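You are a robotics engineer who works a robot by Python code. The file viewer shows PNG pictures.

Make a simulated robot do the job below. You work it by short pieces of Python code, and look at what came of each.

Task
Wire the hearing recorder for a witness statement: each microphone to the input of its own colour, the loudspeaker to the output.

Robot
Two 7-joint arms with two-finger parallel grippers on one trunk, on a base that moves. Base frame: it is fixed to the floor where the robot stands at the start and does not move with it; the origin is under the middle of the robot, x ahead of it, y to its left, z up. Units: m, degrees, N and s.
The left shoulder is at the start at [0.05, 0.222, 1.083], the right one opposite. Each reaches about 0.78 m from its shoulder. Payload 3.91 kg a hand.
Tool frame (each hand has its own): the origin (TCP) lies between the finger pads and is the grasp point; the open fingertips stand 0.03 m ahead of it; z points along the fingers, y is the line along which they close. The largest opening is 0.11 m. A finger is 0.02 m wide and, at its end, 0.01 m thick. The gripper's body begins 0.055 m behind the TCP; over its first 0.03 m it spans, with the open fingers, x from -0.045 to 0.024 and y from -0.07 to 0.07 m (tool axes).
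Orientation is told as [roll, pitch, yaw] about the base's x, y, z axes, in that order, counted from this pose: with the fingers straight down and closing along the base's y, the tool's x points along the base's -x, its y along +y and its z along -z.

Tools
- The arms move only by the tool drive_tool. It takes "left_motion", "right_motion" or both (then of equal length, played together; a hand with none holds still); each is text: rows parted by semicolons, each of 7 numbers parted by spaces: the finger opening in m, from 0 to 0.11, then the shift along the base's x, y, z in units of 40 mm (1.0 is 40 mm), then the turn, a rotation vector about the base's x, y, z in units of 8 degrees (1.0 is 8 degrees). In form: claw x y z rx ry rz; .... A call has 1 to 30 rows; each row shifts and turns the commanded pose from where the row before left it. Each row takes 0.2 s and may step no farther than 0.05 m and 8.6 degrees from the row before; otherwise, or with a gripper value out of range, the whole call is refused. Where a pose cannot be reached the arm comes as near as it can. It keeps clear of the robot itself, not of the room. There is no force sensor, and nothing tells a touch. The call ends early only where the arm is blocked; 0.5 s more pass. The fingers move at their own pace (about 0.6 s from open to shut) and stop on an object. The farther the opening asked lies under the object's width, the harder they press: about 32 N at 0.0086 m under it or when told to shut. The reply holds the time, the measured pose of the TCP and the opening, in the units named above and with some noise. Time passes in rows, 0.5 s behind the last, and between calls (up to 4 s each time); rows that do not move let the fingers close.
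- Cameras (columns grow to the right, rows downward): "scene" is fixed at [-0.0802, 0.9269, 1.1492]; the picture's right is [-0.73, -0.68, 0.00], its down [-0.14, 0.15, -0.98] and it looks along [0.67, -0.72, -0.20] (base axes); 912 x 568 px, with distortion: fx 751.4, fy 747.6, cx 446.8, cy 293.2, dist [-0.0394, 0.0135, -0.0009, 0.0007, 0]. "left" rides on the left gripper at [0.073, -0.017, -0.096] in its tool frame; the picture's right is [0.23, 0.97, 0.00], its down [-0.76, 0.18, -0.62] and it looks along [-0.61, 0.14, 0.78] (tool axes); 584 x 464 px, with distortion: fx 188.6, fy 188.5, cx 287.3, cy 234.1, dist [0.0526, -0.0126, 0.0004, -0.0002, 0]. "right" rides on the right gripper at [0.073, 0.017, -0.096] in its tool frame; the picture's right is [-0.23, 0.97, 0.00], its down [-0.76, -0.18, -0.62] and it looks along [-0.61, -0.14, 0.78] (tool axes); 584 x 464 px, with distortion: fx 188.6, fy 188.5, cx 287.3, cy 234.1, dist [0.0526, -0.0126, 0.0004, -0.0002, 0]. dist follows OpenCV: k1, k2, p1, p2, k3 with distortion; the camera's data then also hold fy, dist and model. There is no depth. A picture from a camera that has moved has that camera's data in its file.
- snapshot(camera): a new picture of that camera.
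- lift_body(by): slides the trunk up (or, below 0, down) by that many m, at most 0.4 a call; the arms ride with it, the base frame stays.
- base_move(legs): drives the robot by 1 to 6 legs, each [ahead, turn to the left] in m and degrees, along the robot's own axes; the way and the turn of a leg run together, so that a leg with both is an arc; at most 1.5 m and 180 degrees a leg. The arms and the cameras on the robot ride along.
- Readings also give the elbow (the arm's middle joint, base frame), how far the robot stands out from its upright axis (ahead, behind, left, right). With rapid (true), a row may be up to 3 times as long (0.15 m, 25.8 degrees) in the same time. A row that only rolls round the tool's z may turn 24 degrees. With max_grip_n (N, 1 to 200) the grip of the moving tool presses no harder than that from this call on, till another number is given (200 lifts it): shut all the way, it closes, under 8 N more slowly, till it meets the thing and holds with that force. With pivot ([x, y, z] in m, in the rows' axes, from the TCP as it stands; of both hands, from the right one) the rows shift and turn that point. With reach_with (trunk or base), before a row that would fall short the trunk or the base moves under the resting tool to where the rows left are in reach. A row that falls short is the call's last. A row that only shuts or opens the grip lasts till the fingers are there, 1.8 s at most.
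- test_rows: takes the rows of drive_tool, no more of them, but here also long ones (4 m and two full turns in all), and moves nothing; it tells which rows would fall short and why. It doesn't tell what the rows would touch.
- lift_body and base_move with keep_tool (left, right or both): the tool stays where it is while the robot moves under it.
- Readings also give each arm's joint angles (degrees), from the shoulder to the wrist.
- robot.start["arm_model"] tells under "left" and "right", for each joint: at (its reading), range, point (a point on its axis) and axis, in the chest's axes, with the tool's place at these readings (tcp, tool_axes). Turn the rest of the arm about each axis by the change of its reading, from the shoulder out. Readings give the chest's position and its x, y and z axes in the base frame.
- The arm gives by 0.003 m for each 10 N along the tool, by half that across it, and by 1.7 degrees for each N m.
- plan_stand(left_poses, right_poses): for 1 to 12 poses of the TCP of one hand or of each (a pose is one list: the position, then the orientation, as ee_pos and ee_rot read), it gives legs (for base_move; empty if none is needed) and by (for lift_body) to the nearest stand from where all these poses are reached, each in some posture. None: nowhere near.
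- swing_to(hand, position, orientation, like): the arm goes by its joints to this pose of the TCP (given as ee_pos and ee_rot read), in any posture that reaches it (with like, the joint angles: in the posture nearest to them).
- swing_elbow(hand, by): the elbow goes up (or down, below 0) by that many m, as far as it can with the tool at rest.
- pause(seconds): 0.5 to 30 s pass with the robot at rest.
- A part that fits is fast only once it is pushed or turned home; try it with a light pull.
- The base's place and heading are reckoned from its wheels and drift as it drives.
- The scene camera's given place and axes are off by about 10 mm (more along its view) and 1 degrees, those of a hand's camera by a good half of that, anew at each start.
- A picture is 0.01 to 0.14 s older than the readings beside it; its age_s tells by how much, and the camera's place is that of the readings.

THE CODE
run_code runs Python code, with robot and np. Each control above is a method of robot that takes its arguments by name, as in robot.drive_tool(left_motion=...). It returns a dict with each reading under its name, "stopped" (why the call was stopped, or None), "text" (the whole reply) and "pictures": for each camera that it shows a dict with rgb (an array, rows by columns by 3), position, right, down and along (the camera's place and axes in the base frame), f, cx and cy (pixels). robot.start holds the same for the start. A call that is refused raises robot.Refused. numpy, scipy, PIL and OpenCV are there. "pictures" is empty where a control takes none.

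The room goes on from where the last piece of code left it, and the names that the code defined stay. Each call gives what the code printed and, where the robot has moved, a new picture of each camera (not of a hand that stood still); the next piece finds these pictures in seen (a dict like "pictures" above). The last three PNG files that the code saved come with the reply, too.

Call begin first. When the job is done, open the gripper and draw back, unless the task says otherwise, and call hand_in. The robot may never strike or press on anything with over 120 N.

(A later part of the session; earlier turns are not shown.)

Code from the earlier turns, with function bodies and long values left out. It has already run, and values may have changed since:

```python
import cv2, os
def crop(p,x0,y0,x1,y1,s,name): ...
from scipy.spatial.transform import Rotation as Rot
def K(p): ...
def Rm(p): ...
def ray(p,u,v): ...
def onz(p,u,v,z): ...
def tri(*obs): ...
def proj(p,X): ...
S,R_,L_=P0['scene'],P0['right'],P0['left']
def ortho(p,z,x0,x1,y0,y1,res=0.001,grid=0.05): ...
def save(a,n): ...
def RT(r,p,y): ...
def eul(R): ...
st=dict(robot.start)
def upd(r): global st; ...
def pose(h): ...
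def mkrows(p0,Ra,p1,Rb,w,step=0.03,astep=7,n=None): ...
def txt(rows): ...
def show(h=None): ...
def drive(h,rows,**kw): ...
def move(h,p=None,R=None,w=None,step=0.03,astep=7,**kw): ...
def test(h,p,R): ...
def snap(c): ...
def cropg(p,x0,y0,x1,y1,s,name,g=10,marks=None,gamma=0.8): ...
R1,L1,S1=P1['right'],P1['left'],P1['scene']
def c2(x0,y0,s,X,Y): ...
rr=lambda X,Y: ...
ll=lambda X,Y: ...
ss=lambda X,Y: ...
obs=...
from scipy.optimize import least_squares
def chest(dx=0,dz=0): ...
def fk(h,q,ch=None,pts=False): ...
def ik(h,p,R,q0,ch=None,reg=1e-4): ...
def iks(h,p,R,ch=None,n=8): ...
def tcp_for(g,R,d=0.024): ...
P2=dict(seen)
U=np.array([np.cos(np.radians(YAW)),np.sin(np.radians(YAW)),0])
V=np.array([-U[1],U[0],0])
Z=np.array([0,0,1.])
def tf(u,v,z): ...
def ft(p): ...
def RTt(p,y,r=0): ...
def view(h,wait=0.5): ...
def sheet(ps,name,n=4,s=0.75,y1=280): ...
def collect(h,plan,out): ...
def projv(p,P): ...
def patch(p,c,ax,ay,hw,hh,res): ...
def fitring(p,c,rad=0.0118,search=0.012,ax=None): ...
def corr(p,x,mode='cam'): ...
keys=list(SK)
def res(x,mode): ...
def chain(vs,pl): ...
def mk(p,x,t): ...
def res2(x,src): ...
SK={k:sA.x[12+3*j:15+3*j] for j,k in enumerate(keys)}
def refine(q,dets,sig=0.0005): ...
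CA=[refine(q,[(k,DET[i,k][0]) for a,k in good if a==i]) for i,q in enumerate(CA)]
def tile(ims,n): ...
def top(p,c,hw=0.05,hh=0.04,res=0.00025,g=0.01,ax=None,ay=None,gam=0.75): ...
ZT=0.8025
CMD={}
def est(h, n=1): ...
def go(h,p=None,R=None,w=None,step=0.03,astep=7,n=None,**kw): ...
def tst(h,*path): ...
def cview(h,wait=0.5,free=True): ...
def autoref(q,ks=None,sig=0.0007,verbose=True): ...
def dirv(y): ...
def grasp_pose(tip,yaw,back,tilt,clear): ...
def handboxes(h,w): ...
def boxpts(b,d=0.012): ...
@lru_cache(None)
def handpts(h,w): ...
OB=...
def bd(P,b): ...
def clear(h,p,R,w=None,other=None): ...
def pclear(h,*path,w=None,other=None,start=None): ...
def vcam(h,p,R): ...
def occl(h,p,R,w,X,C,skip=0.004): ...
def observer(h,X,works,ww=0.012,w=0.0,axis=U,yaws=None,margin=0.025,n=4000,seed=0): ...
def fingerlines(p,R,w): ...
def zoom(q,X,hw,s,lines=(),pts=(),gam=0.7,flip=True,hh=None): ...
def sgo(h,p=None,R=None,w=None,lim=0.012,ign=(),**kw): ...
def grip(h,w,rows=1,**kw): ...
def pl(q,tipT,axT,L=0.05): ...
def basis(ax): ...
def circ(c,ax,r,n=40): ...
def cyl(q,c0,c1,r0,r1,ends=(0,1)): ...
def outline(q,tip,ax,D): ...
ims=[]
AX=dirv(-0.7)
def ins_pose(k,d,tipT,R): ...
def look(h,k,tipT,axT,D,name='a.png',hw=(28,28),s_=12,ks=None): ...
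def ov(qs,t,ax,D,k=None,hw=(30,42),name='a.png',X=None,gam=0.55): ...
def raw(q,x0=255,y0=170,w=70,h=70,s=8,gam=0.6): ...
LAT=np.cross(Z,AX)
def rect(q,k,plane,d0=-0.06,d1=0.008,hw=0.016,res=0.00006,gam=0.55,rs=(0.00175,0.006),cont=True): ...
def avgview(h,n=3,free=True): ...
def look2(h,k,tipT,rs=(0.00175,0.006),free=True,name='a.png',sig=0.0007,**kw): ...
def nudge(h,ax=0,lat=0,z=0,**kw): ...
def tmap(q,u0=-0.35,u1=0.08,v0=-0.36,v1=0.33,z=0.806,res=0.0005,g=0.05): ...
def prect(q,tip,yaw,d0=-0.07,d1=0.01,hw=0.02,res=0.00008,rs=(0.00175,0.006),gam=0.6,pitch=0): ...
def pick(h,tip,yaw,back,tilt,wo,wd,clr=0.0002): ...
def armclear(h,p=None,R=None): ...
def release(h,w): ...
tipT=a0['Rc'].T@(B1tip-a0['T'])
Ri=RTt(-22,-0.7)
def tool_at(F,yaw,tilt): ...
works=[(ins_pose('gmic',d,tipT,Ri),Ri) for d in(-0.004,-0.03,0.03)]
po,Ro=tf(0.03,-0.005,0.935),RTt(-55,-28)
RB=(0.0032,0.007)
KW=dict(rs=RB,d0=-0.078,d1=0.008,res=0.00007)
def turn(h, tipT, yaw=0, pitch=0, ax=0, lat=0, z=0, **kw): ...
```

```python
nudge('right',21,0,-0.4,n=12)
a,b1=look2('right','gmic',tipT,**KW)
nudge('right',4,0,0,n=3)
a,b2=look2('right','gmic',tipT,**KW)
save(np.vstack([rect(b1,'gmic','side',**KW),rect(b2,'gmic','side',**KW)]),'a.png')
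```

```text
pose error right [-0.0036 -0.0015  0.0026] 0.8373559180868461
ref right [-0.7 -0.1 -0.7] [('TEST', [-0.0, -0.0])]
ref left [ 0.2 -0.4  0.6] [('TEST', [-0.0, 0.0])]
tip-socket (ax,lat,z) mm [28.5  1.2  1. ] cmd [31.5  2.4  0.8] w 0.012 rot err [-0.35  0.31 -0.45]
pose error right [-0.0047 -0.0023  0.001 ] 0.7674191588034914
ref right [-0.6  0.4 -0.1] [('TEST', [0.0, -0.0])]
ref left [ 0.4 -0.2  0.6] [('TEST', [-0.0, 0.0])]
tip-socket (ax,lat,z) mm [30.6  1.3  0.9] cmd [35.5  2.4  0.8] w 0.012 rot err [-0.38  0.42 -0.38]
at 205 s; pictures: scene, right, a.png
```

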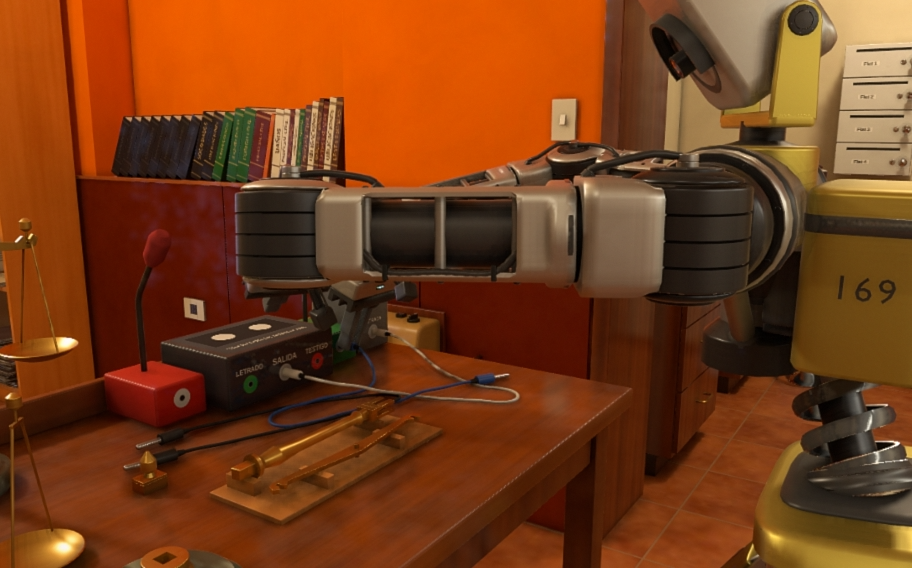

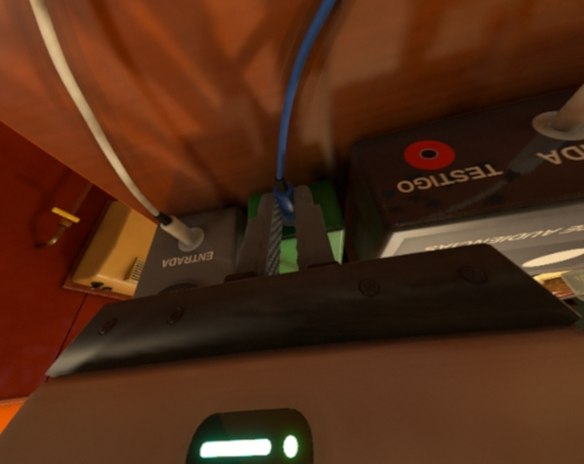

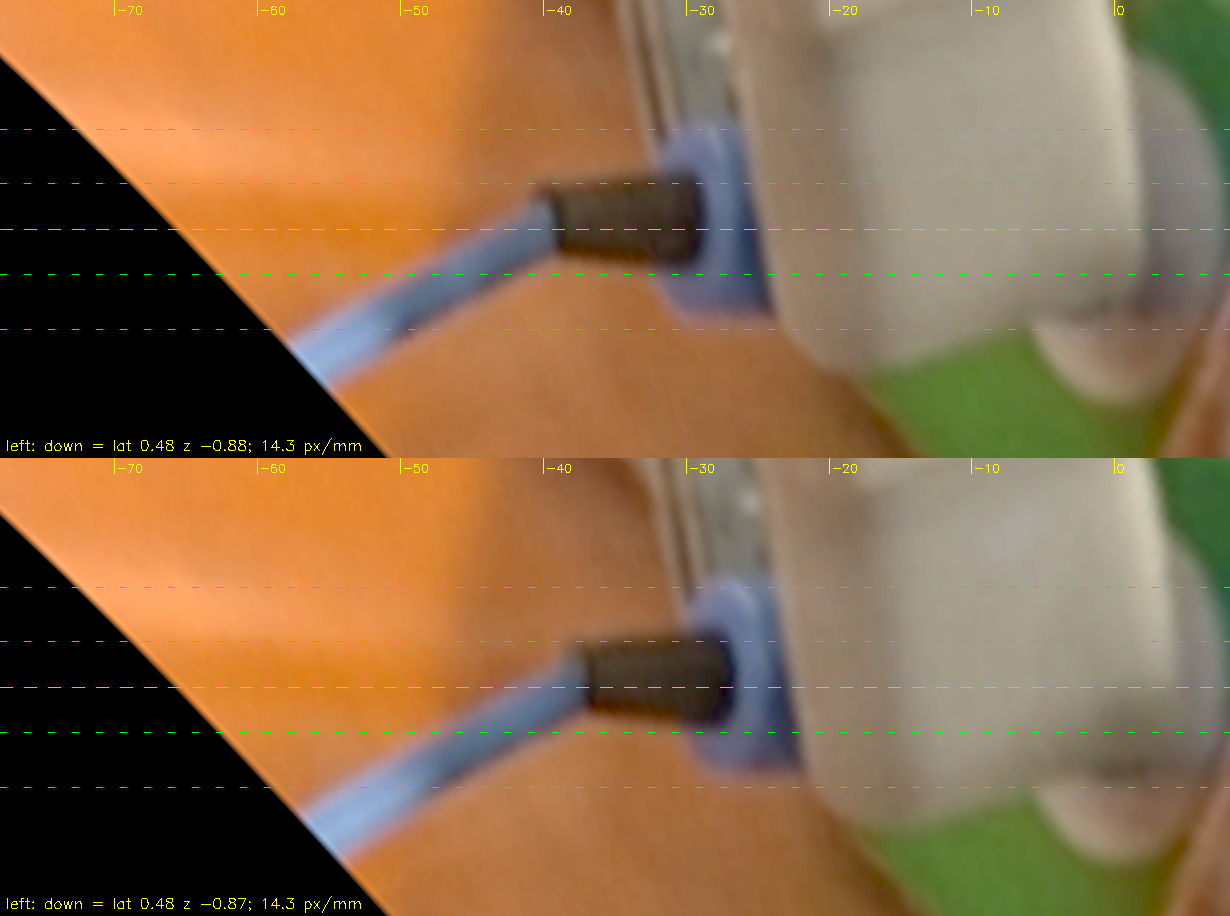

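```python
nudge('right',2.5,0,-0.4,n=2)
a,b1=look2('right','gmic',tipT,**KW)
nudge('right',-8.5,0,0,n=4)
a,b2=look2('right','gmic',tipT,**KW)
nudge('right',1.2,0,0)
release('right',0.028)
b3=autoref(avgview('left'))
save(np.vstack([rect(x,'gmic','side',**KW) for x in(b1,b2,b3)]),'a.png')
```

```text
pose error right [-0.0071 -0.0021  0.002 ] 1.0832622852563503
ref right [-0.6  0.3 -0.2] [('TEST', [0.0, -0.0])]
ref left [ 0.2 -0.6  0.7] [('TEST', [-0.0, 0.0])]
tip-socket (ax,lat,z) mm [31.4  1.6  0.3] cmd [38.   2.4  0.4] w 0.012 rot err [-0.54  0.79 -0.44]
ref right [ 0.2 -0.1  0.1] [('TEST', [-0.0, 0.0])]
ref left [-0.2 -0.8  0.4] [('TEST', [-0.0, 0.0])]
tip-socket (ax,lat,z) mm [30.   0.7  1.8] cmd [29.5  2.4  0.4] w 0.012 rot err [-0.21 -0.32 -0.4 ]
ref left [-0.2 -0.8  0.4] [('TEST', [-0.0, 0.0])]
at 211 s; pictures: scene, right, a.png
```

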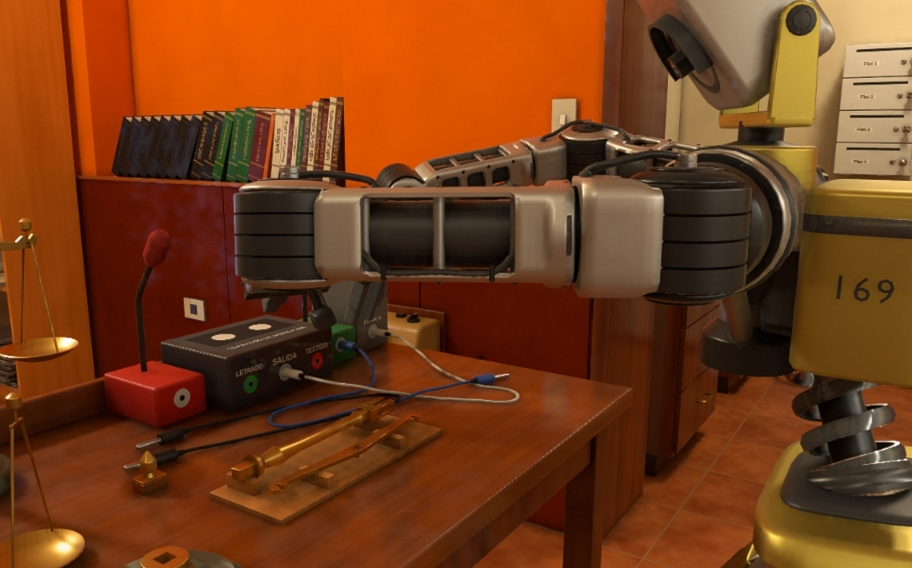

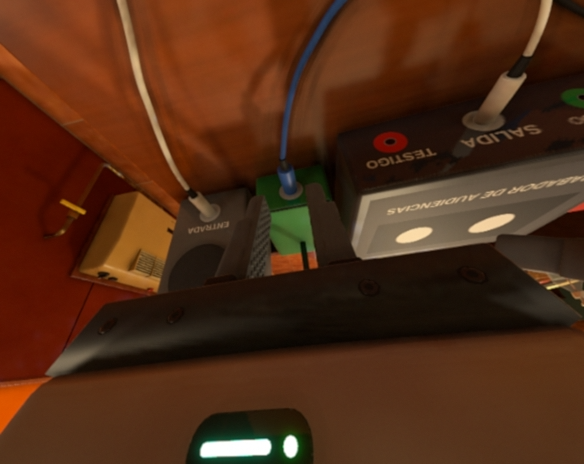

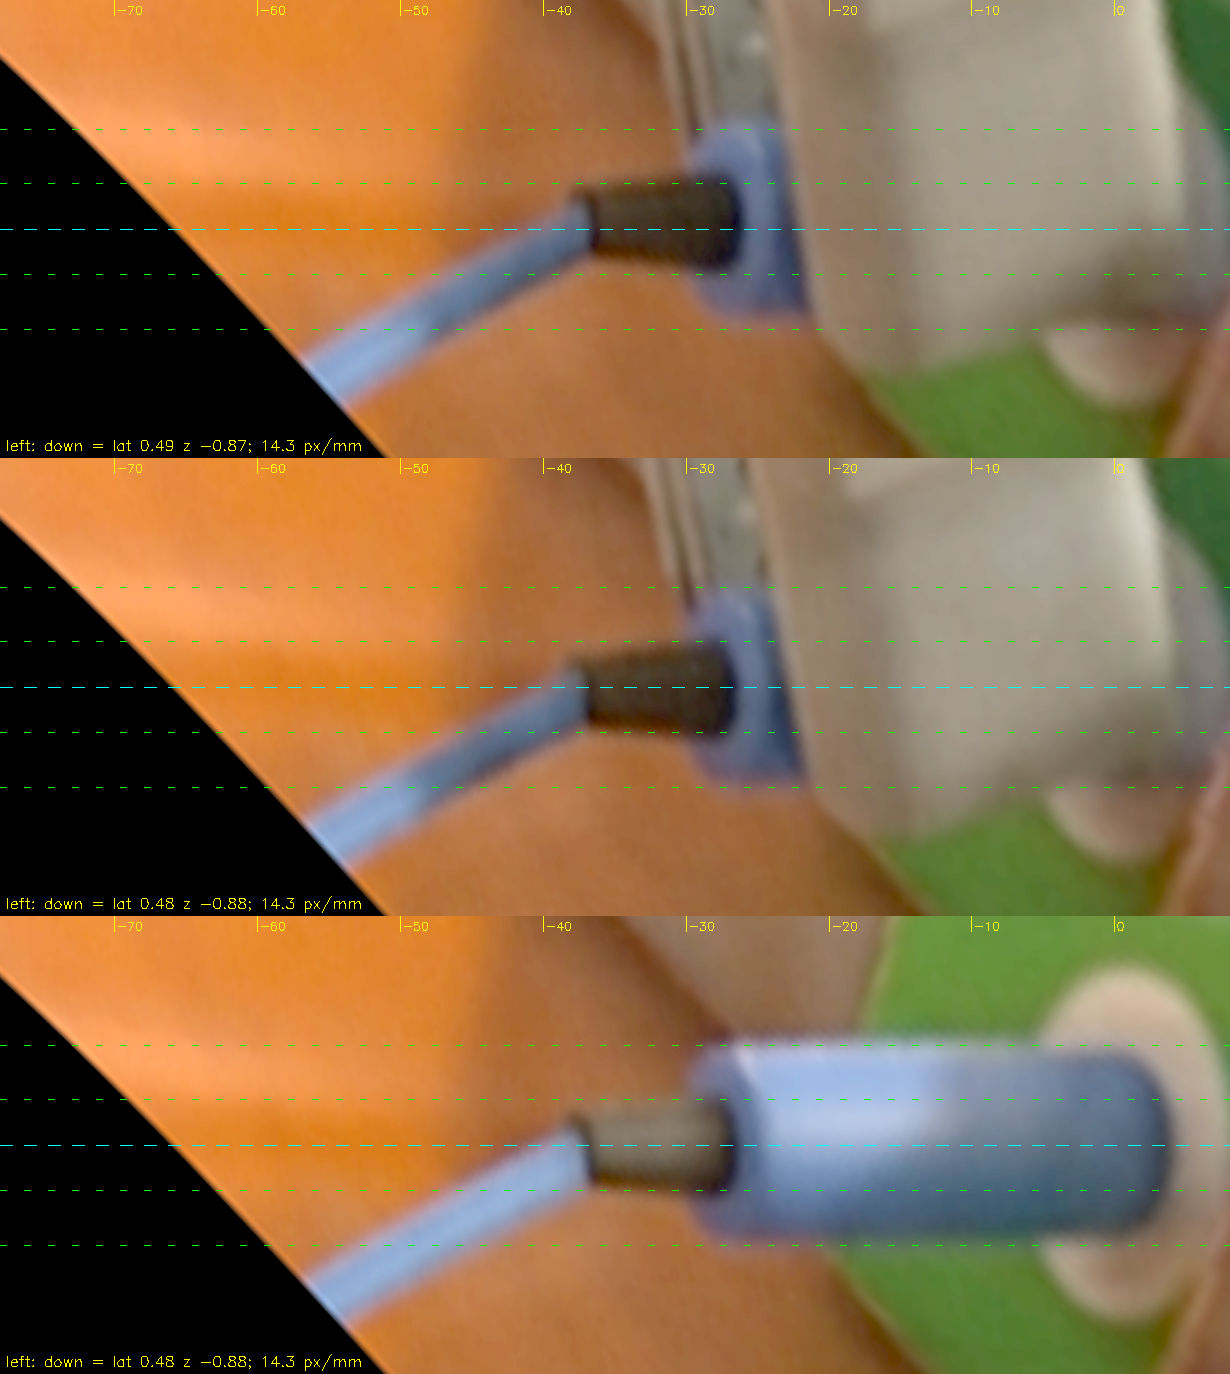

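```python
sgo('left',CMD['left'][0]+Z*0.04-U*0.04+V*0.02);sgo('left',tf(-0.16,0.08,1.0),RTt(-18,-10),w=0.11)
sgo('right',CMD['right'][0]+Z*0.04-U*0.04);sgo('right',tf(-0.17,-0.2,0.99),RTt(-15,10),w=0.11)
a=autoref(avgview('right'));b=autoref(avgview('left'))
save(tmap(a),'a.png');save(tmap(b),'b.png')
```

```text
ref right [0.1 0.5 0.5] [('TEST', [0.0, 0.0])]
no rings
at 218 s; pictures: scene, right, left, a.png, b.png
```

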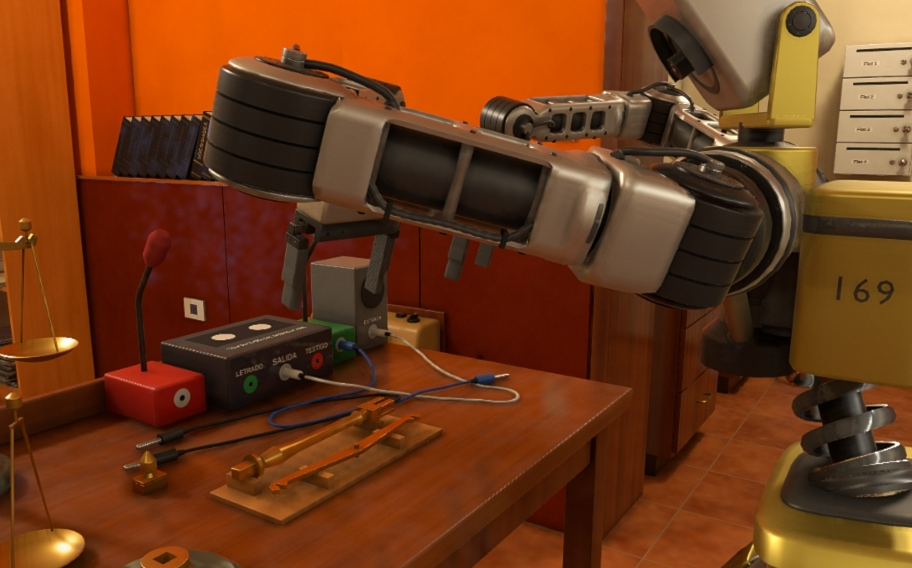

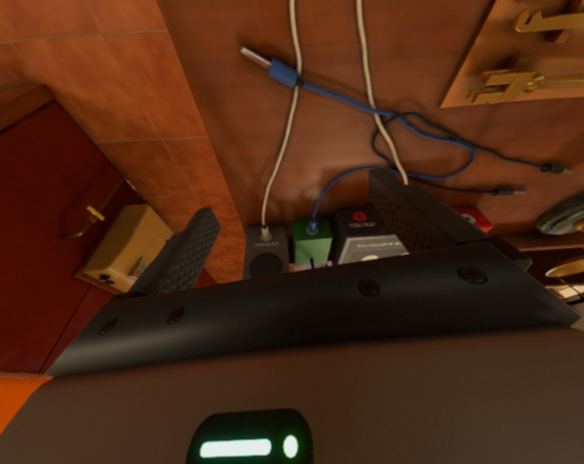

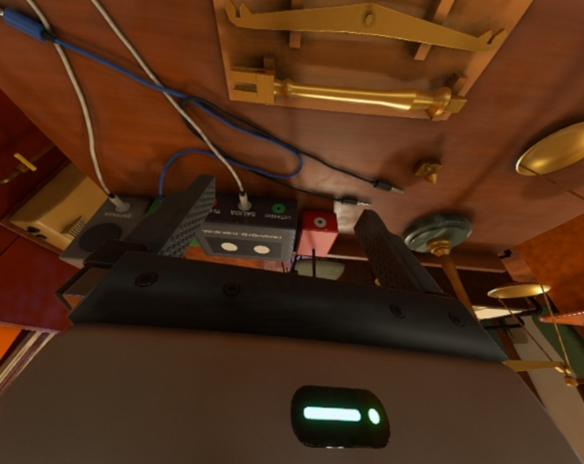

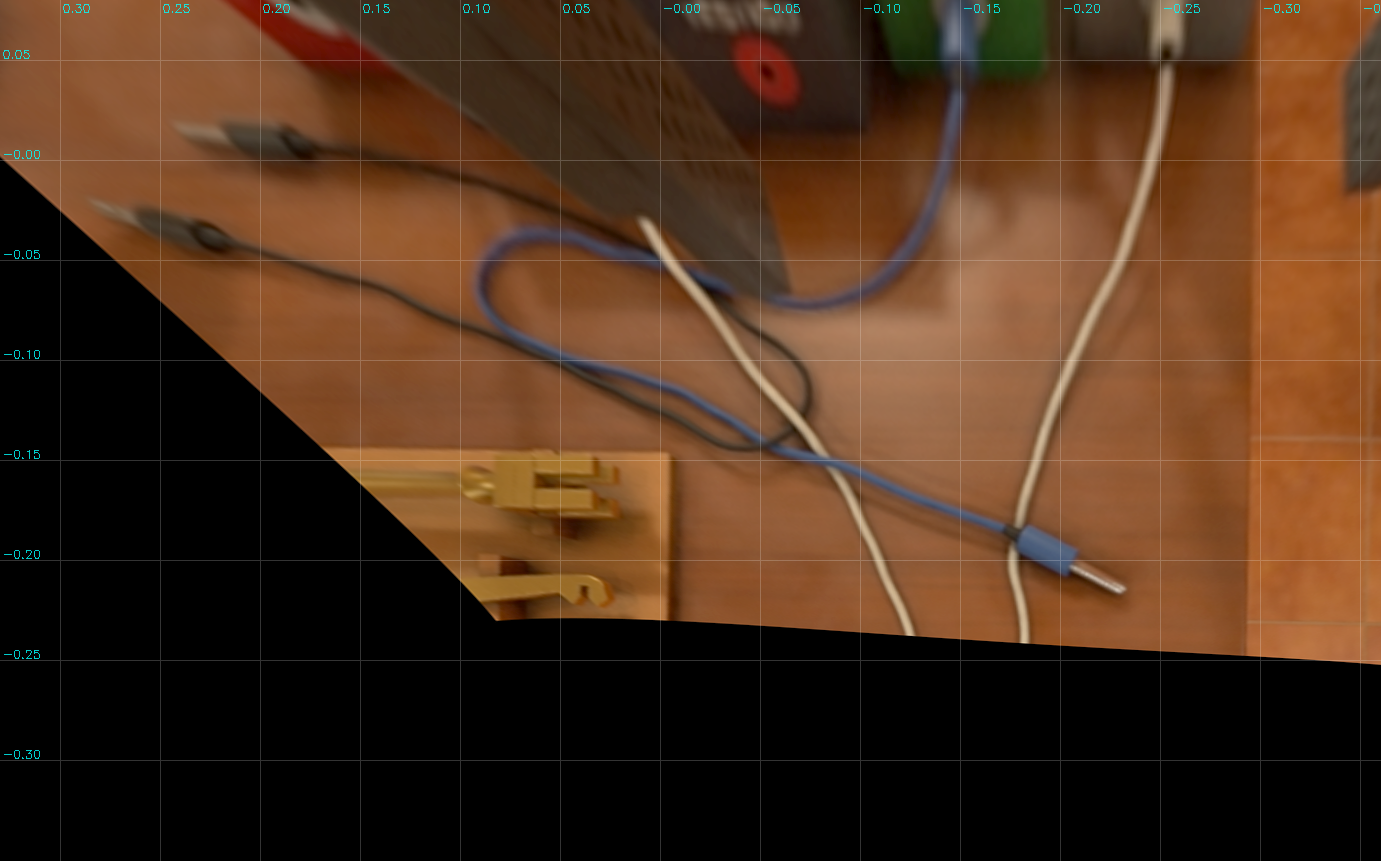

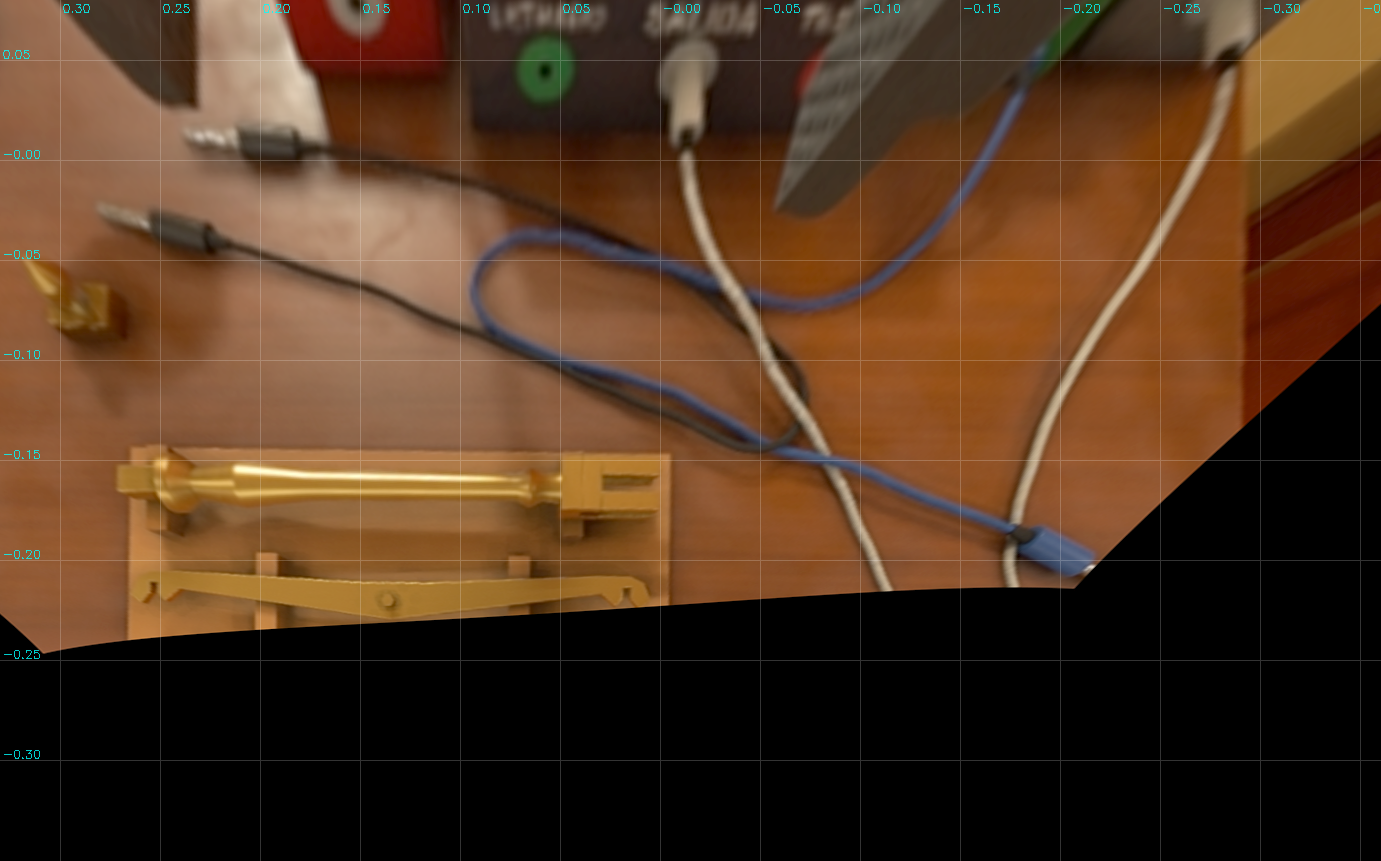

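```python
def vrect(q,v,u0=0.0,u1=0.2,z0=0.83,z1=1.05,res=0.0005):
    im=patch(q,tf((u0+u1)/2,v,(z0+z1)/2),U,-Z,(u1-u0)/2,(z1-z0)/2,res);im=(255*(im/255.)**0.6).astype(np.uint8);o=im.copy()
    for u in np.arange(u0,u1,0.02): r=int(round((u-u0)/res));cv2.line(o,(r,0),(r,o.shape[0]),(255,255,255),1);cv2.putText(im,'%.2f'%u,(r+1,10),0,0.35,(0,255,255),1)
    for z in np.arange(z1,z0,-0.02): r=int(round((z1-z)/res));cv2.line(o,(0,r),(o.shape[1],r),(255,255,255),1);cv2.putText(im,'%.2f'%z,(1,r-1),0,0.35,(0,255,255),1)
    return cv2.addWeighted(im,0.8,o,0.2,0)
# recalibrate the scene camera on the sockets and other known points
Sd=[(k,fitring(S,SK[k]+np.array([0.0,0,0]),search=0.02)[0]) for k in keys]
Sd=[(k,np.array(obs[k][2][1:])) for k in keys]
def fS(x):
    q=corr(S,x);return np.r_[np.concatenate([(projv(q,SK[k])-uv)/0.4 for k,uv in Sd]),x[:3]/0.012,x[3:]/0.017]
xs=least_squares(fS,np.zeros(6));CS=xs.x;print(CS,np.round(xs.fun,1))
Sc=corr(S,CS)
save(np.hstack([vrect(Sc,0.1453),vrect(Sc,-0.1553),vrect(b3,0.1453)]),'a.png')
print('pan',ft(tri((Sc,38,347),(b,519,291))[0]),ft(onz(Sc,78,344,0.93)),ft(onz(Sc,38,347,0.93)))
print('head',ft(onz(Sc,156,248,1.0)))
```

```text
[ 0.0004 -0.0029 -0.0185 -0.0053  0.0108 -0.0045] [-0.4  0.3 -0.   0.1  0.2 -0.4  0.3 -0.4  0.1  0.  -0.   0.4  0.  -0.2 -1.5 -0.3  0.6 -0.3]
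pan [-0.0363  0.3651  0.9707] [0.0545 0.2707 0.93  ] [0.0791 0.3023 0.93  ]
head [0.1941 0.0593 1.    ]
at 218 s; pictures: a.png
```

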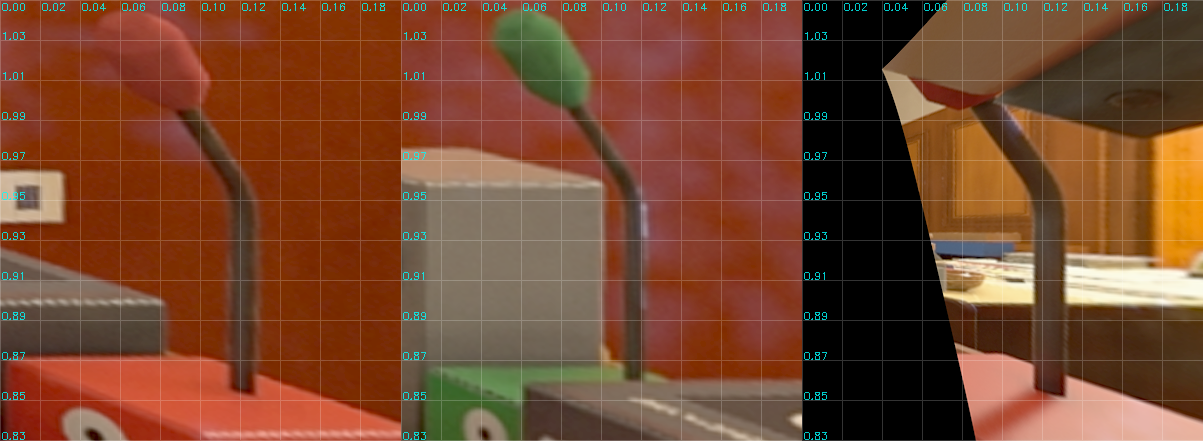

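```python
for o_ in [((Sc,38,345),(CA[1],510,282)),((Sc,38,345),(b,519,291)),((CA[1],510,282),(b,519,291)),((Sc,38,345),(CA[0],470,284)),((CA[1],510,282),(CA[0],470,284))]:
    X,e=tri(*o_);print(ft(X),e)
print('base',ft(onz(b,437,232,0.82)),'pan2',ft(onz(P2['left'],369,185,0.81)))
X=tri((Sc,38,345),(CA[1],510,282))[0]
ims=[zoom(q,X,70,3,[circ(X,Z+1e-3*U,0.04)],[X]) for q in (Sc,CA[1],CA[0],b,CA[4],CA[2])]
save(tile(ims,3),'a.png')
```

```text
[0.0812 0.301  0.9272] [0.0043, 0.0043]
[-0.0364  0.3647  0.9717] [0.0066, 0.0066]
[-0.1605  0.1846  0.9945] [0.0401, 0.0401]
[-0.0282  0.3591  0.9643] [0.0017, 0.0017]
[-0.1632  0.1716  0.9813] [0.0239, 0.0239]
base [0.065  0.3976 0.82  ] pan2 [-0.1248  0.4255  0.81  ]
Traceback (most recent call last):
  File "code64", line 5, in <module>
    ims=[zoom(q,X,70,3,[circ(X,Z+1e-3*U,0.04)],[X]) for q in (Sc,CA[1],CA[0],b,CA[4],CA[2])]
         ~~~~^^^^^^^^^^^^^^^^^^^^^^^^^^^^^^^^^^^^^^
  File "code27", line 18, in zoom
    if flip and q['h']!='scene': a=np.ascontiguousarray(a[::-1,::-1])
                ~^^^^^
KeyError: 'h'
at 218 s; pictures: none, as the robot has not moved
```

```python
Sc['h']='scene'
Xa=tf(0.081,0.301,0.927);Xb=tf(-0.032,0.362,0.967)
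def circz(c,r): t=np.linspace(0,2*np.pi,40);return c+r*np.c_[np.cos(t),np.sin(t),0*t]
ims=[]
for q in (Sc,CA[1],CA[0],b,dict(P2['left'],h='left'),dict(L1,h='left')):
    ims.append(zoom(q,(Xa+Xb)/2,110,2,[circz(Xa,0.04),circz(Xb,0.04)],[Xb]))
save(tile(ims,3),'a.png')
```

```text
at 218 s; pictures: a.png
```

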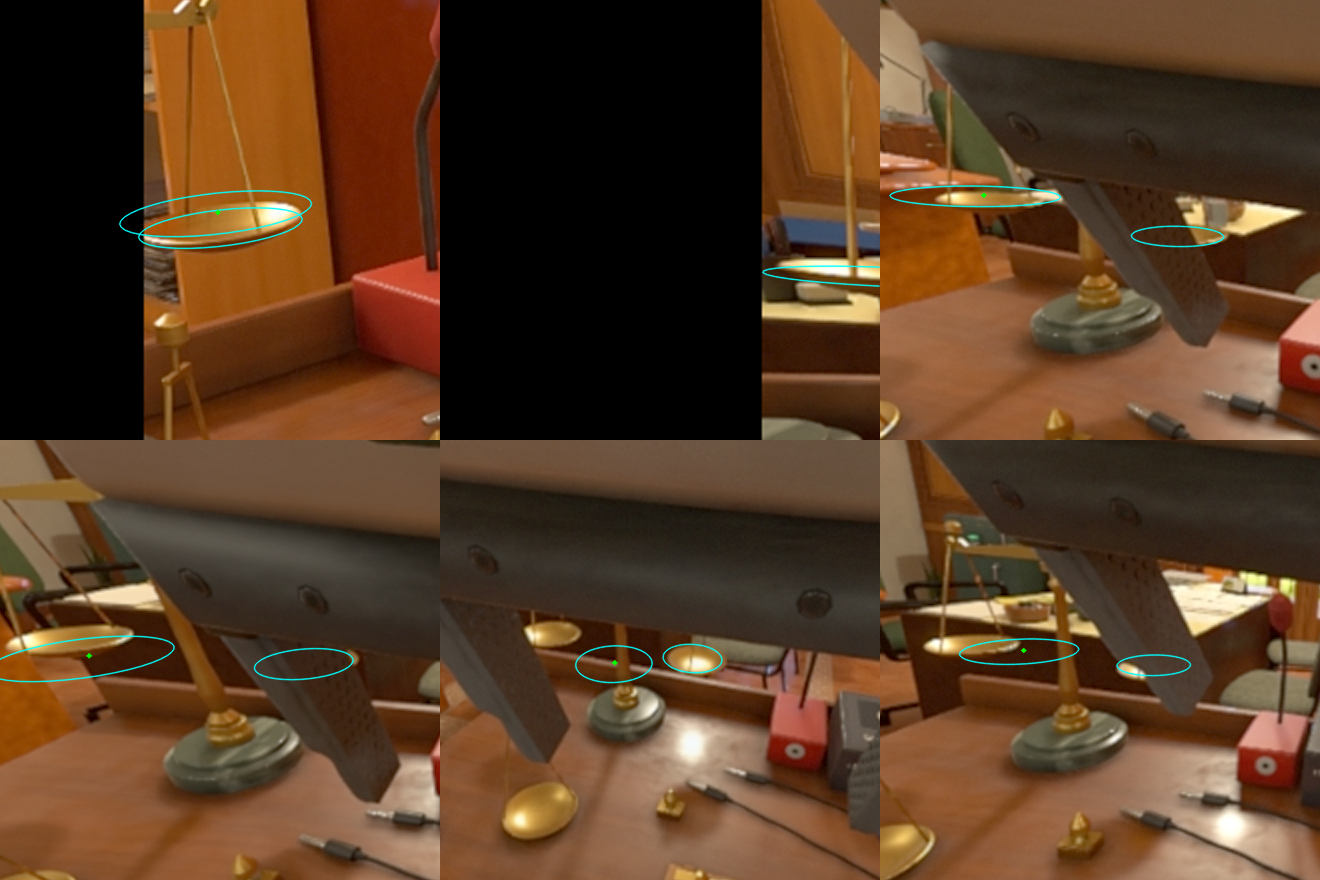

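```python
for nm,v,du in (('r',0.1453,0),('g',-0.1553,-0.006)):
    OB[nm+'neck']=((0.112+du,v-0.008,0.85),(0.132+du,v+0.008,0.96));OB[nm+'neck2']=((0.088+du,v-0.008,0.95),(0.132+du,v+0.008,1.0));OB[nm+'head']=((0.05+du,v-0.018,0.993),(0.108+du,v+0.018,1.05))
OB['pan']=((0.035,0.25,0.91),(0.135,0.35,1.12))
K1tip=tf(0.007,0.2345,0.8098);yk=84.9
pg,Rg=grasp_pose(K1tip,yk,0.045,18,0.0004)
pm,Rm_=tf(-0.08,0.14,0.95),RTt(-15,50)
pclear('left',(pm,Rm_),(pg+Z*0.05-U*0.03,Rg),(pg+Z*0.03,Rg),(pg,Rg),w=0.028)
print({k:round(float(v),3) for k,v in clear('left',pg,Rg,0.028).items() if v<0.06})
tst('left',(pm,Rm_),(pg+Z*0.05-U*0.03,Rg),(pg+Z*0.03,Rg),(pg,Rg));armclear('left',pg,Rg)
tT=Rg.T@(K1tip-pg);Ri=RTt(-18,-0.7)
print({k:round(float(v),3) for k,v in clear('left',ins_pose('rmic',0.03,tT,Ri),Ri,0.014).items() if v<0.06});armclear('left',ins_pose('rmic',0.03,tT,Ri),Ri)
```

```text
left clear {'rhead': -0.0006, 'table': 0.0004, 'rec': 0.01, 'rmic': 0.014}
{'table': 0.0, 'rec': 0.01, 'rmic': 0.014, 'pan': 0.047, 'rneck': 0.042, 'rneck2': 0.019, 'rhead': 0.001}
left 15 every row is in reach
left arm [ 84  16 -92  41  72 -90 111] {'rhead': -0.007, 'rneck2': 0.034, 'rneck': 0.069}
{'table': 0.023, 'rec': 0.024, 'rmic': 0.005, 'pan': 0.035, 'rneck2': 0.045, 'rhead': 0.02}
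left arm [ 81  28 -81  60  71 -74  32] {'rhead': 0.025, 'pan': 0.065, 'rneck2': 0.069}
at 218 s; pictures: scene
```

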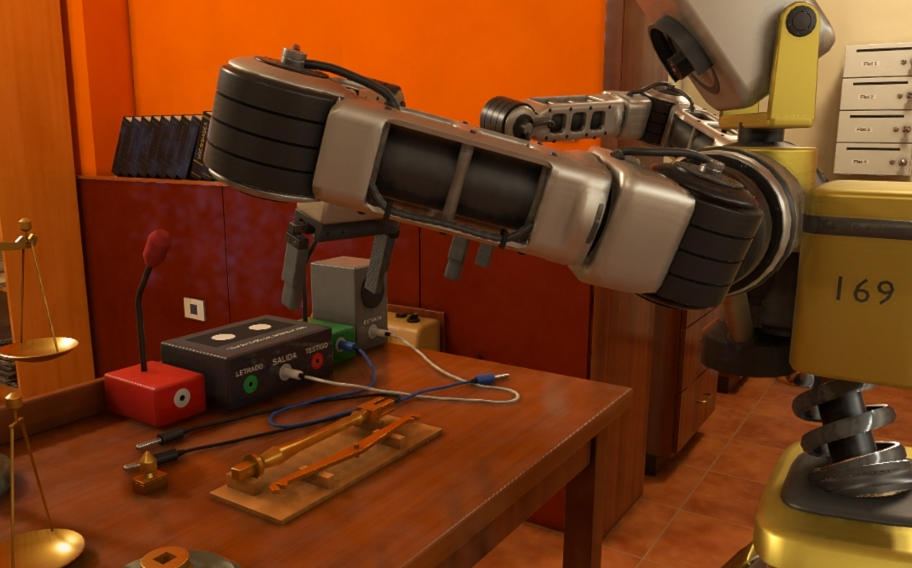

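```python
def grasp_roll(tip,yaw,back,tilt,roll,wo,clr=0.0004):
    ax=dirv(yaw);Rr=Rot.from_rotvec(ax*np.radians(roll)).as_matrix();R=Rr@RTt(-tilt,yaw)
    F=np.array(tip)-ax*back;up=Rr@Z
    cs=np.array([[x,y,0.03] for x in(-0.01,0.01) for y in(-wo/2-0.009,wo/2+0.009)])
    p=F-0.03*R[:,2];low=(cs@R.T+p)[:,2].min()
    return p+up*(ZT+clr-low)/up[2],R
for roll in(-6,-8,-10):
    pg,Rg=grasp_roll(K1tip,yk,0.045,18,roll,0.021)
    print(roll,ft(pg),Rg.T@(K1tip-dirv(yk)*0.045-pg),{k:round(float(v),3) for k,v in clear('left',pg,Rg,0.021).items() if v<0.06});armclear('left',pg,Rg)
pg,Rg=grasp_roll(K1tip,yk,0.045,18,-8,0.021)
pth=[(pm,Rm_),(pg+Z*0.05-U*0.04,Rg),(pg-Rg[:,2]*0.025,Rg),(pg,Rg)]
pclear('left',*pth,w=0.028);tst('left',*pth)
```

```text
-6 [-0.0006  0.1807  0.8364] [-0.0006  0.      0.0283] {'table': 0.0, 'rec': 0.015, 'rmic': 0.023, 'pan': 0.047, 'rneck': 0.05, 'rneck2': 0.032, 'rhead': 0.02}
left arm [ 83  22 -91  53  68 -87 118] {'rhead': 0.015, 'rneck2': 0.055, 'pan': 0.079}
-8 [-0.0016  0.1808  0.8369] [-0.0004 -0.      0.0289] {'table': 0.0, 'rec': 0.017, 'rmic': 0.023, 'pan': 0.047, 'rneck': 0.054, 'rneck2': 0.037, 'rhead': 0.027}
left arm [ 83  24 -90  57  67 -86 121] {'rhead': 0.022, 'rneck2': 0.062, 'pan': 0.082}
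-10 [-0.0027  0.1809  0.8374] [-0.0001 -0.      0.0295] {'table': 0.0, 'rec': 0.019, 'rmic': 0.023, 'pan': 0.046, 'rneck': 0.057, 'rneck2': 0.041, 'rhead': 0.028}
left arm [ 82  26 -89  60  64 -85 123] {'rhead': 0.029, 'rneck2': 0.069, 'pan2': 0.081}
left clear {'table': -0.0004, 'rhead': 0.0057, 'rec': 0.0167, 'rmic': 0.0196}
left 15 every row is in reach
at 218 s; pictures: scene
```

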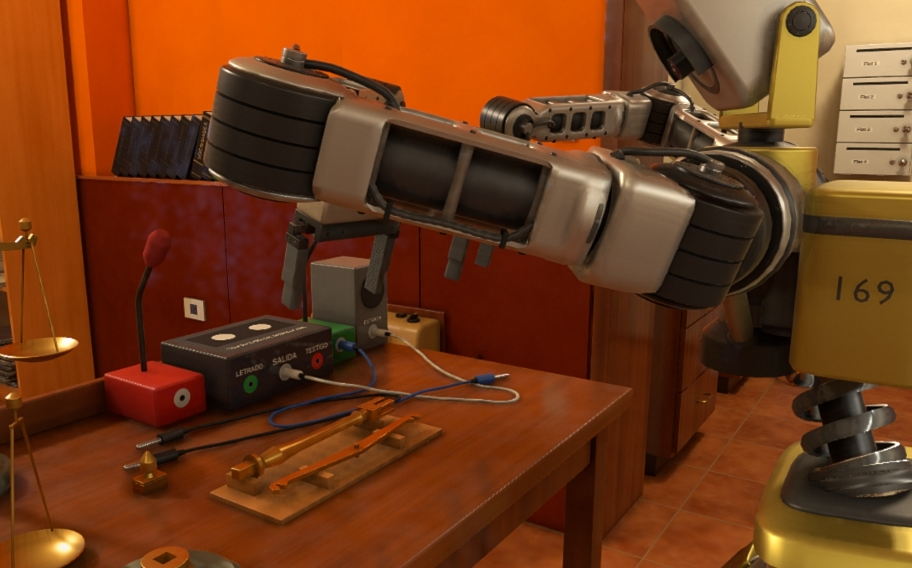

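```python
pm,Rm_=tf(-0.11,0.15,0.93),RTt(-15,55)
pth=[(pm,Rm_),(pg+Z*0.04-U*0.07,Rg),(pg+Z*0.02-U*0.03,Rg),(pg-Rg[:,2]*0.018,Rg),(pg,Rg)]
s0=CMD['left']
for x in pth: pclear('left',x,w=0.028,start=s0);s0=x
tst('left',*pth)
```

```text
left clear {'board': 0.0492, 'rhead': 0.0859, 'table': 0.0959, 'finial': 0.1021}
left clear {'board': 0.0343, 'table': 0.0396, 'finial': 0.0606, 'pan': 0.0661}
left clear {'table': 0.0196, 'rhead': 0.0318, 'rec': 0.0452, 'board': 0.0462}
left clear {'rhead': 0.0117, 'table': 0.0166, 'rmic': 0.0221, 'rec': 0.0338}
left clear {'table': -0.0004, 'rhead': 0.0117, 'rec': 0.0167, 'rmic': 0.0196}
left 15 every row is in reach
at 218 s; pictures: scene
```

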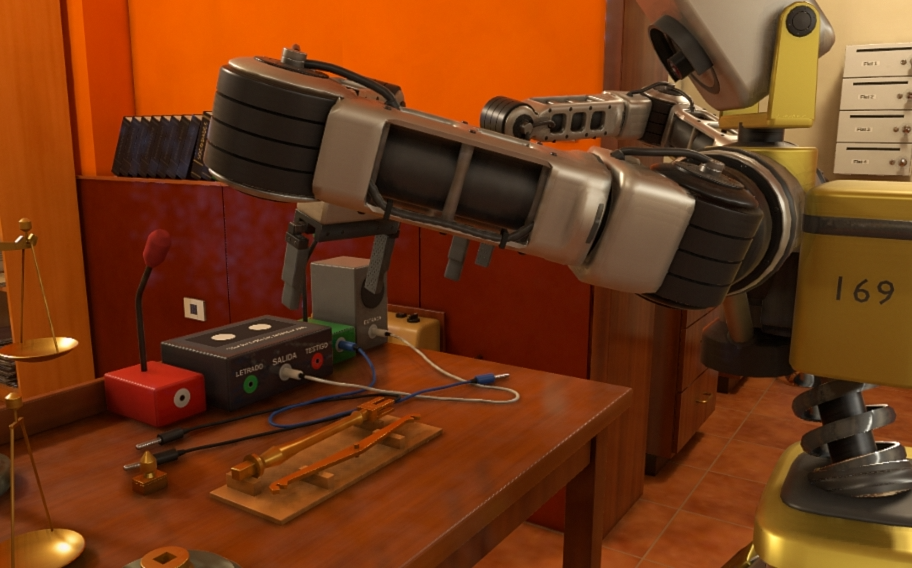

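```python
sgo('left',*pth[0],w=0.028);sgo('left',*pth[1],step=0.02,astep=5);sgo('left',*pth[2],step=0.012)
b=autoref(avgview('left'));a=autoref(avgview('right'));show('left')
save(np.vstack([prect(b,K1tip,yk,d0=-0.08,rs=RB),prect(CA[4],K1tip,yk,d0=-0.08,rs=RB)]),'a.png')
```

```text
no rings
ref right [-0.   0.4  0.2] [('TEST', [0.0, 0.0])]
left [0.6682, 0.5241, 0.8581] [-8.2, -17.6, 97.3] w 0.0278 q [94.0, 29.2, -105.9, 69.7, 79.0, -82.5, 128.6] elb [0.395, 0.5862, 1.0952]
at 224 s; pictures: scene, left, a.png
```

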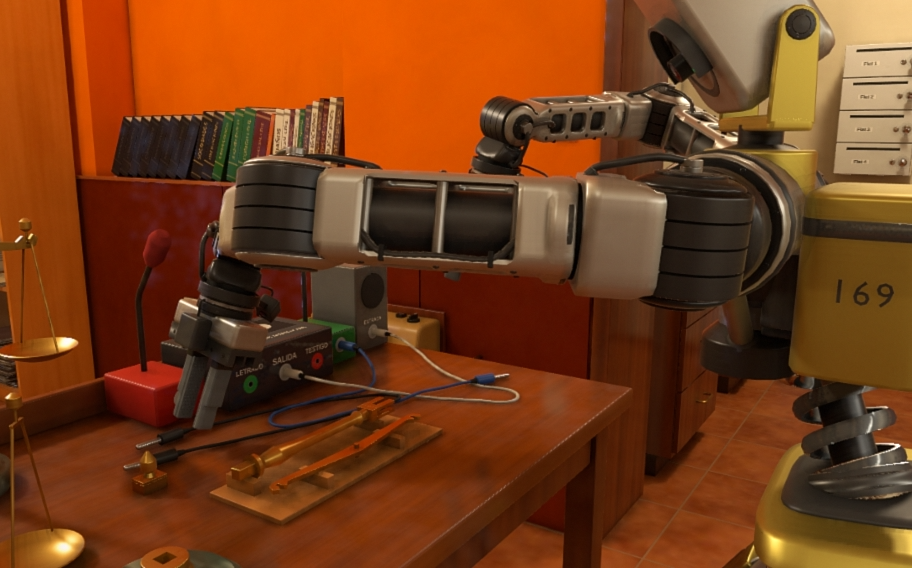

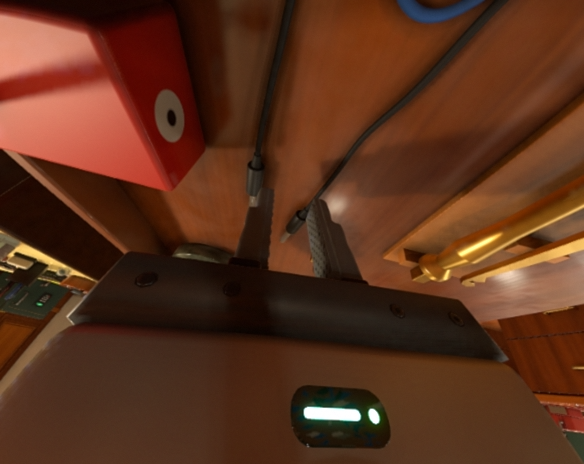

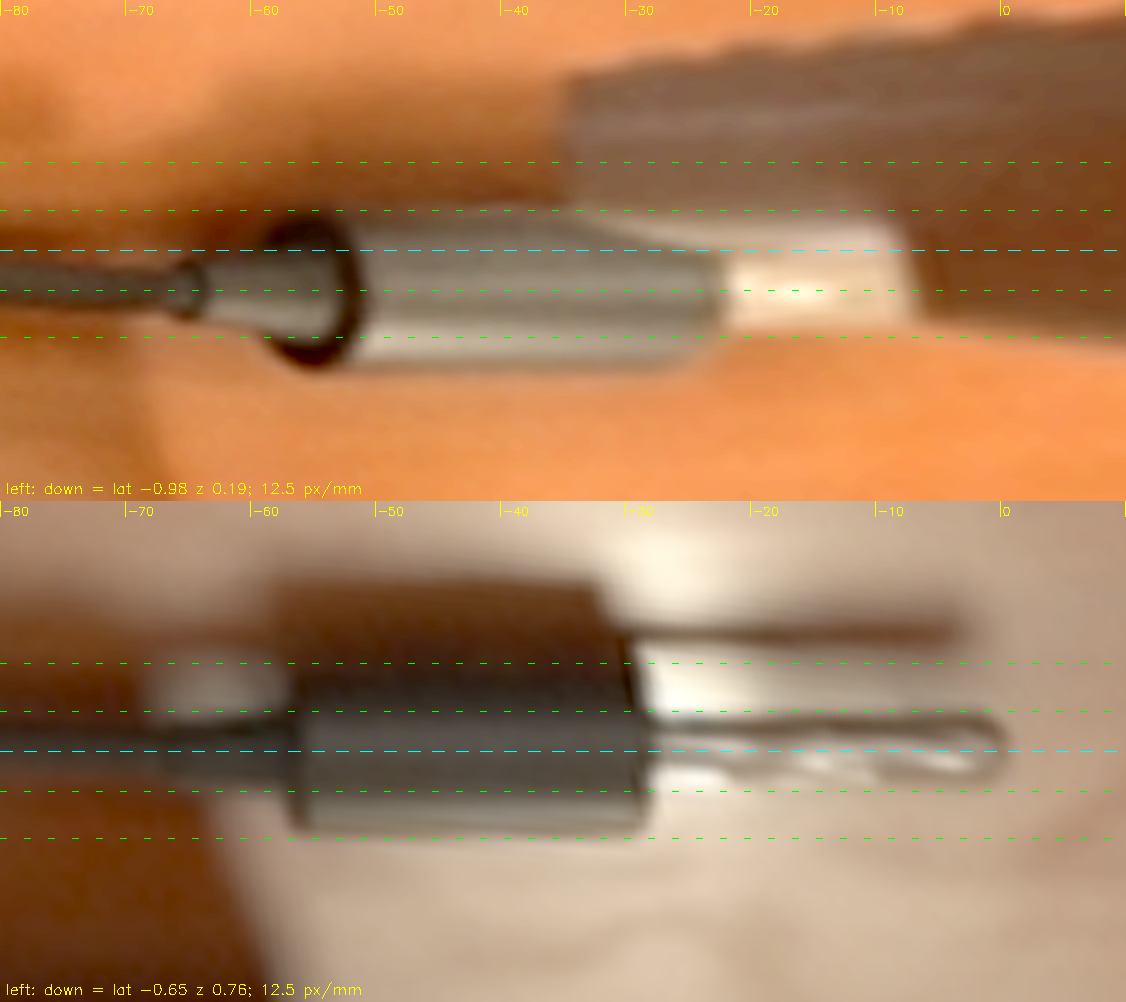

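```python
K1tip=K1tip-np.cross(Z,dirv(yk))*0.003+dirv(yk)*0.0015;K1tip[2]=0.8091
pg,Rg=grasp_roll(K1tip,yk,0.0445,18,-8,0.021)
sgo('left',pg-Rg[:,2]*0.016,Rg,w=0.024,step=0.008,lim=0.008,ign=('table',))
b=avgview('left');print(b['T']-CMD['left'][0],np.round(Rot.from_matrix(b['Rc']@Rg.T).as_rotvec(degrees=True),2))
save(prect(b,K1tip,yk,d0=-0.08,rs=RB),'a.png')
save(zoom(b,K1tip-dirv(yk)*0.04+Z*0.01,40,9,fingerlines(b['T'],b['Rc'],st['left_width'])),'b.png')
```

```text
[0.0008 0.0001 0.0012] [-0.17  0.02 -0.03]
at 226 s; pictures: scene, left, a.png, b.png
```

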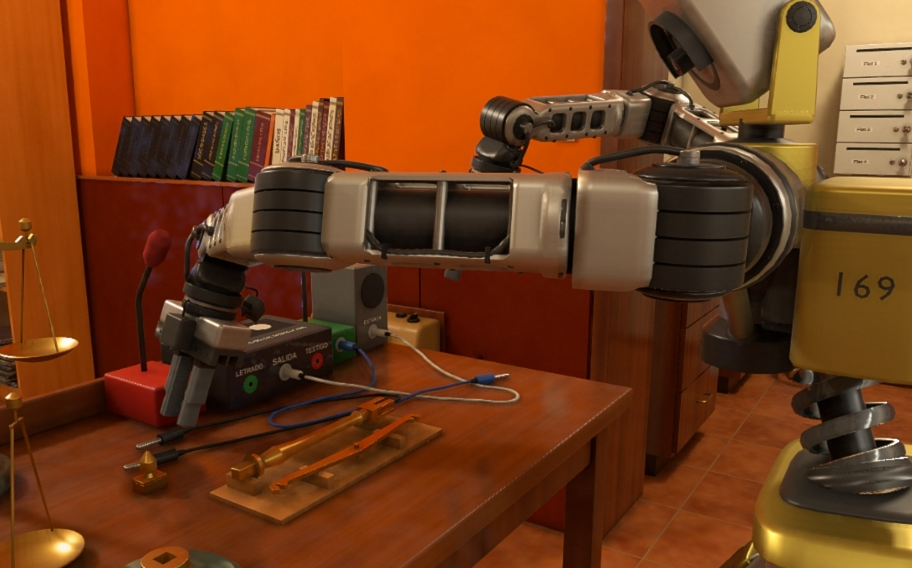

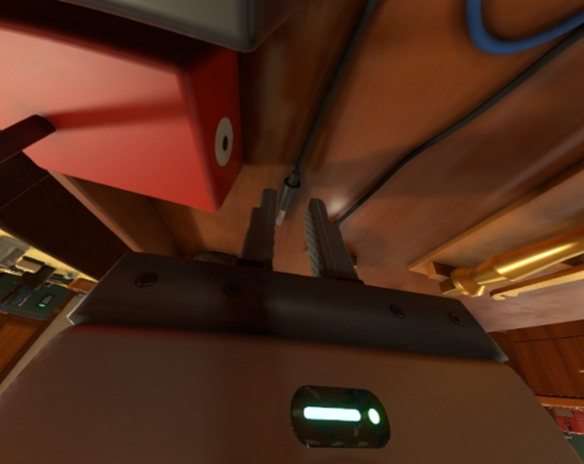

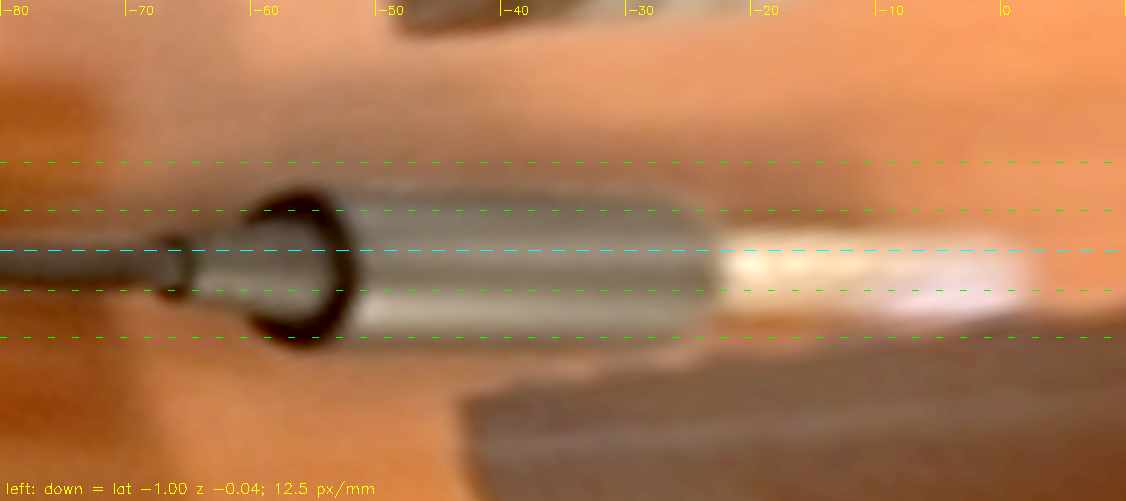

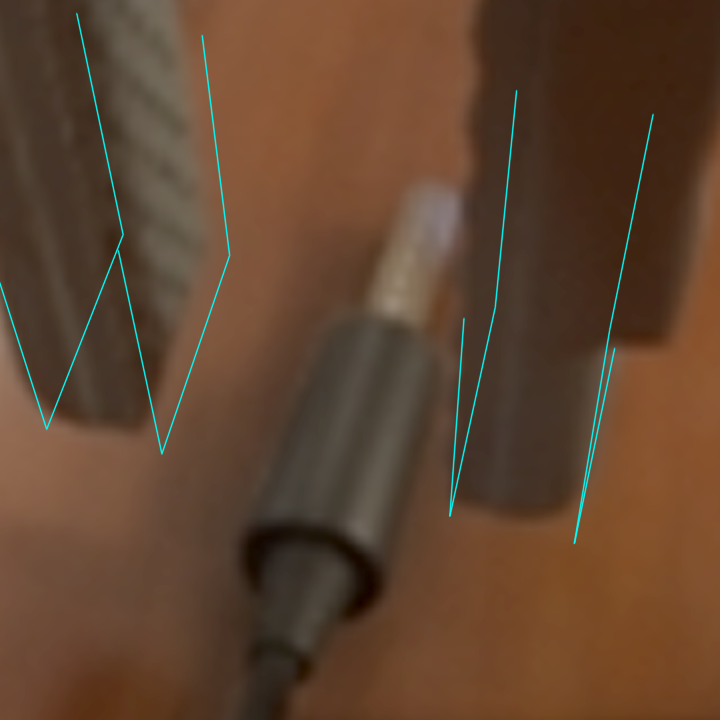

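```python
K1tip=K1tip-np.cross(Z,dirv(yk))*0.0018+dirv(yk)*0.0015;yk=84.3
pg,Rg=grasp_roll(K1tip,yk,0.0445,18,-8,0.021,clr=-0.0003)
go('left',pg-Rg[:,2]*0.012,Rg,w=0.021);go('left',pg,step=0.003)
grip('left',0.015);grip('left',0.0,2)
b0=avgview('left');print(st['left_width'],b0['T']-pg)
tipL=b0['Rc'].T@(K1tip-b0['T']);print(tipL);tipL[1]=0.0005
sgo('left',pg+Z*0.015-U*0.012,step=0.006,ign=('table',));sgo('left',pg+Z*0.04-U*0.05,step=0.01)
b=avgview('left');save(np.hstack([raw(b0,250),raw(b,250)]),'a.png');print(st['left_width'])
```

```text
0.0118 [0.0007 0.0002 0.0009]
[-0.0424  0.0006  0.0432]
0.0118
at 233 s; pictures: scene, left, a.png
```

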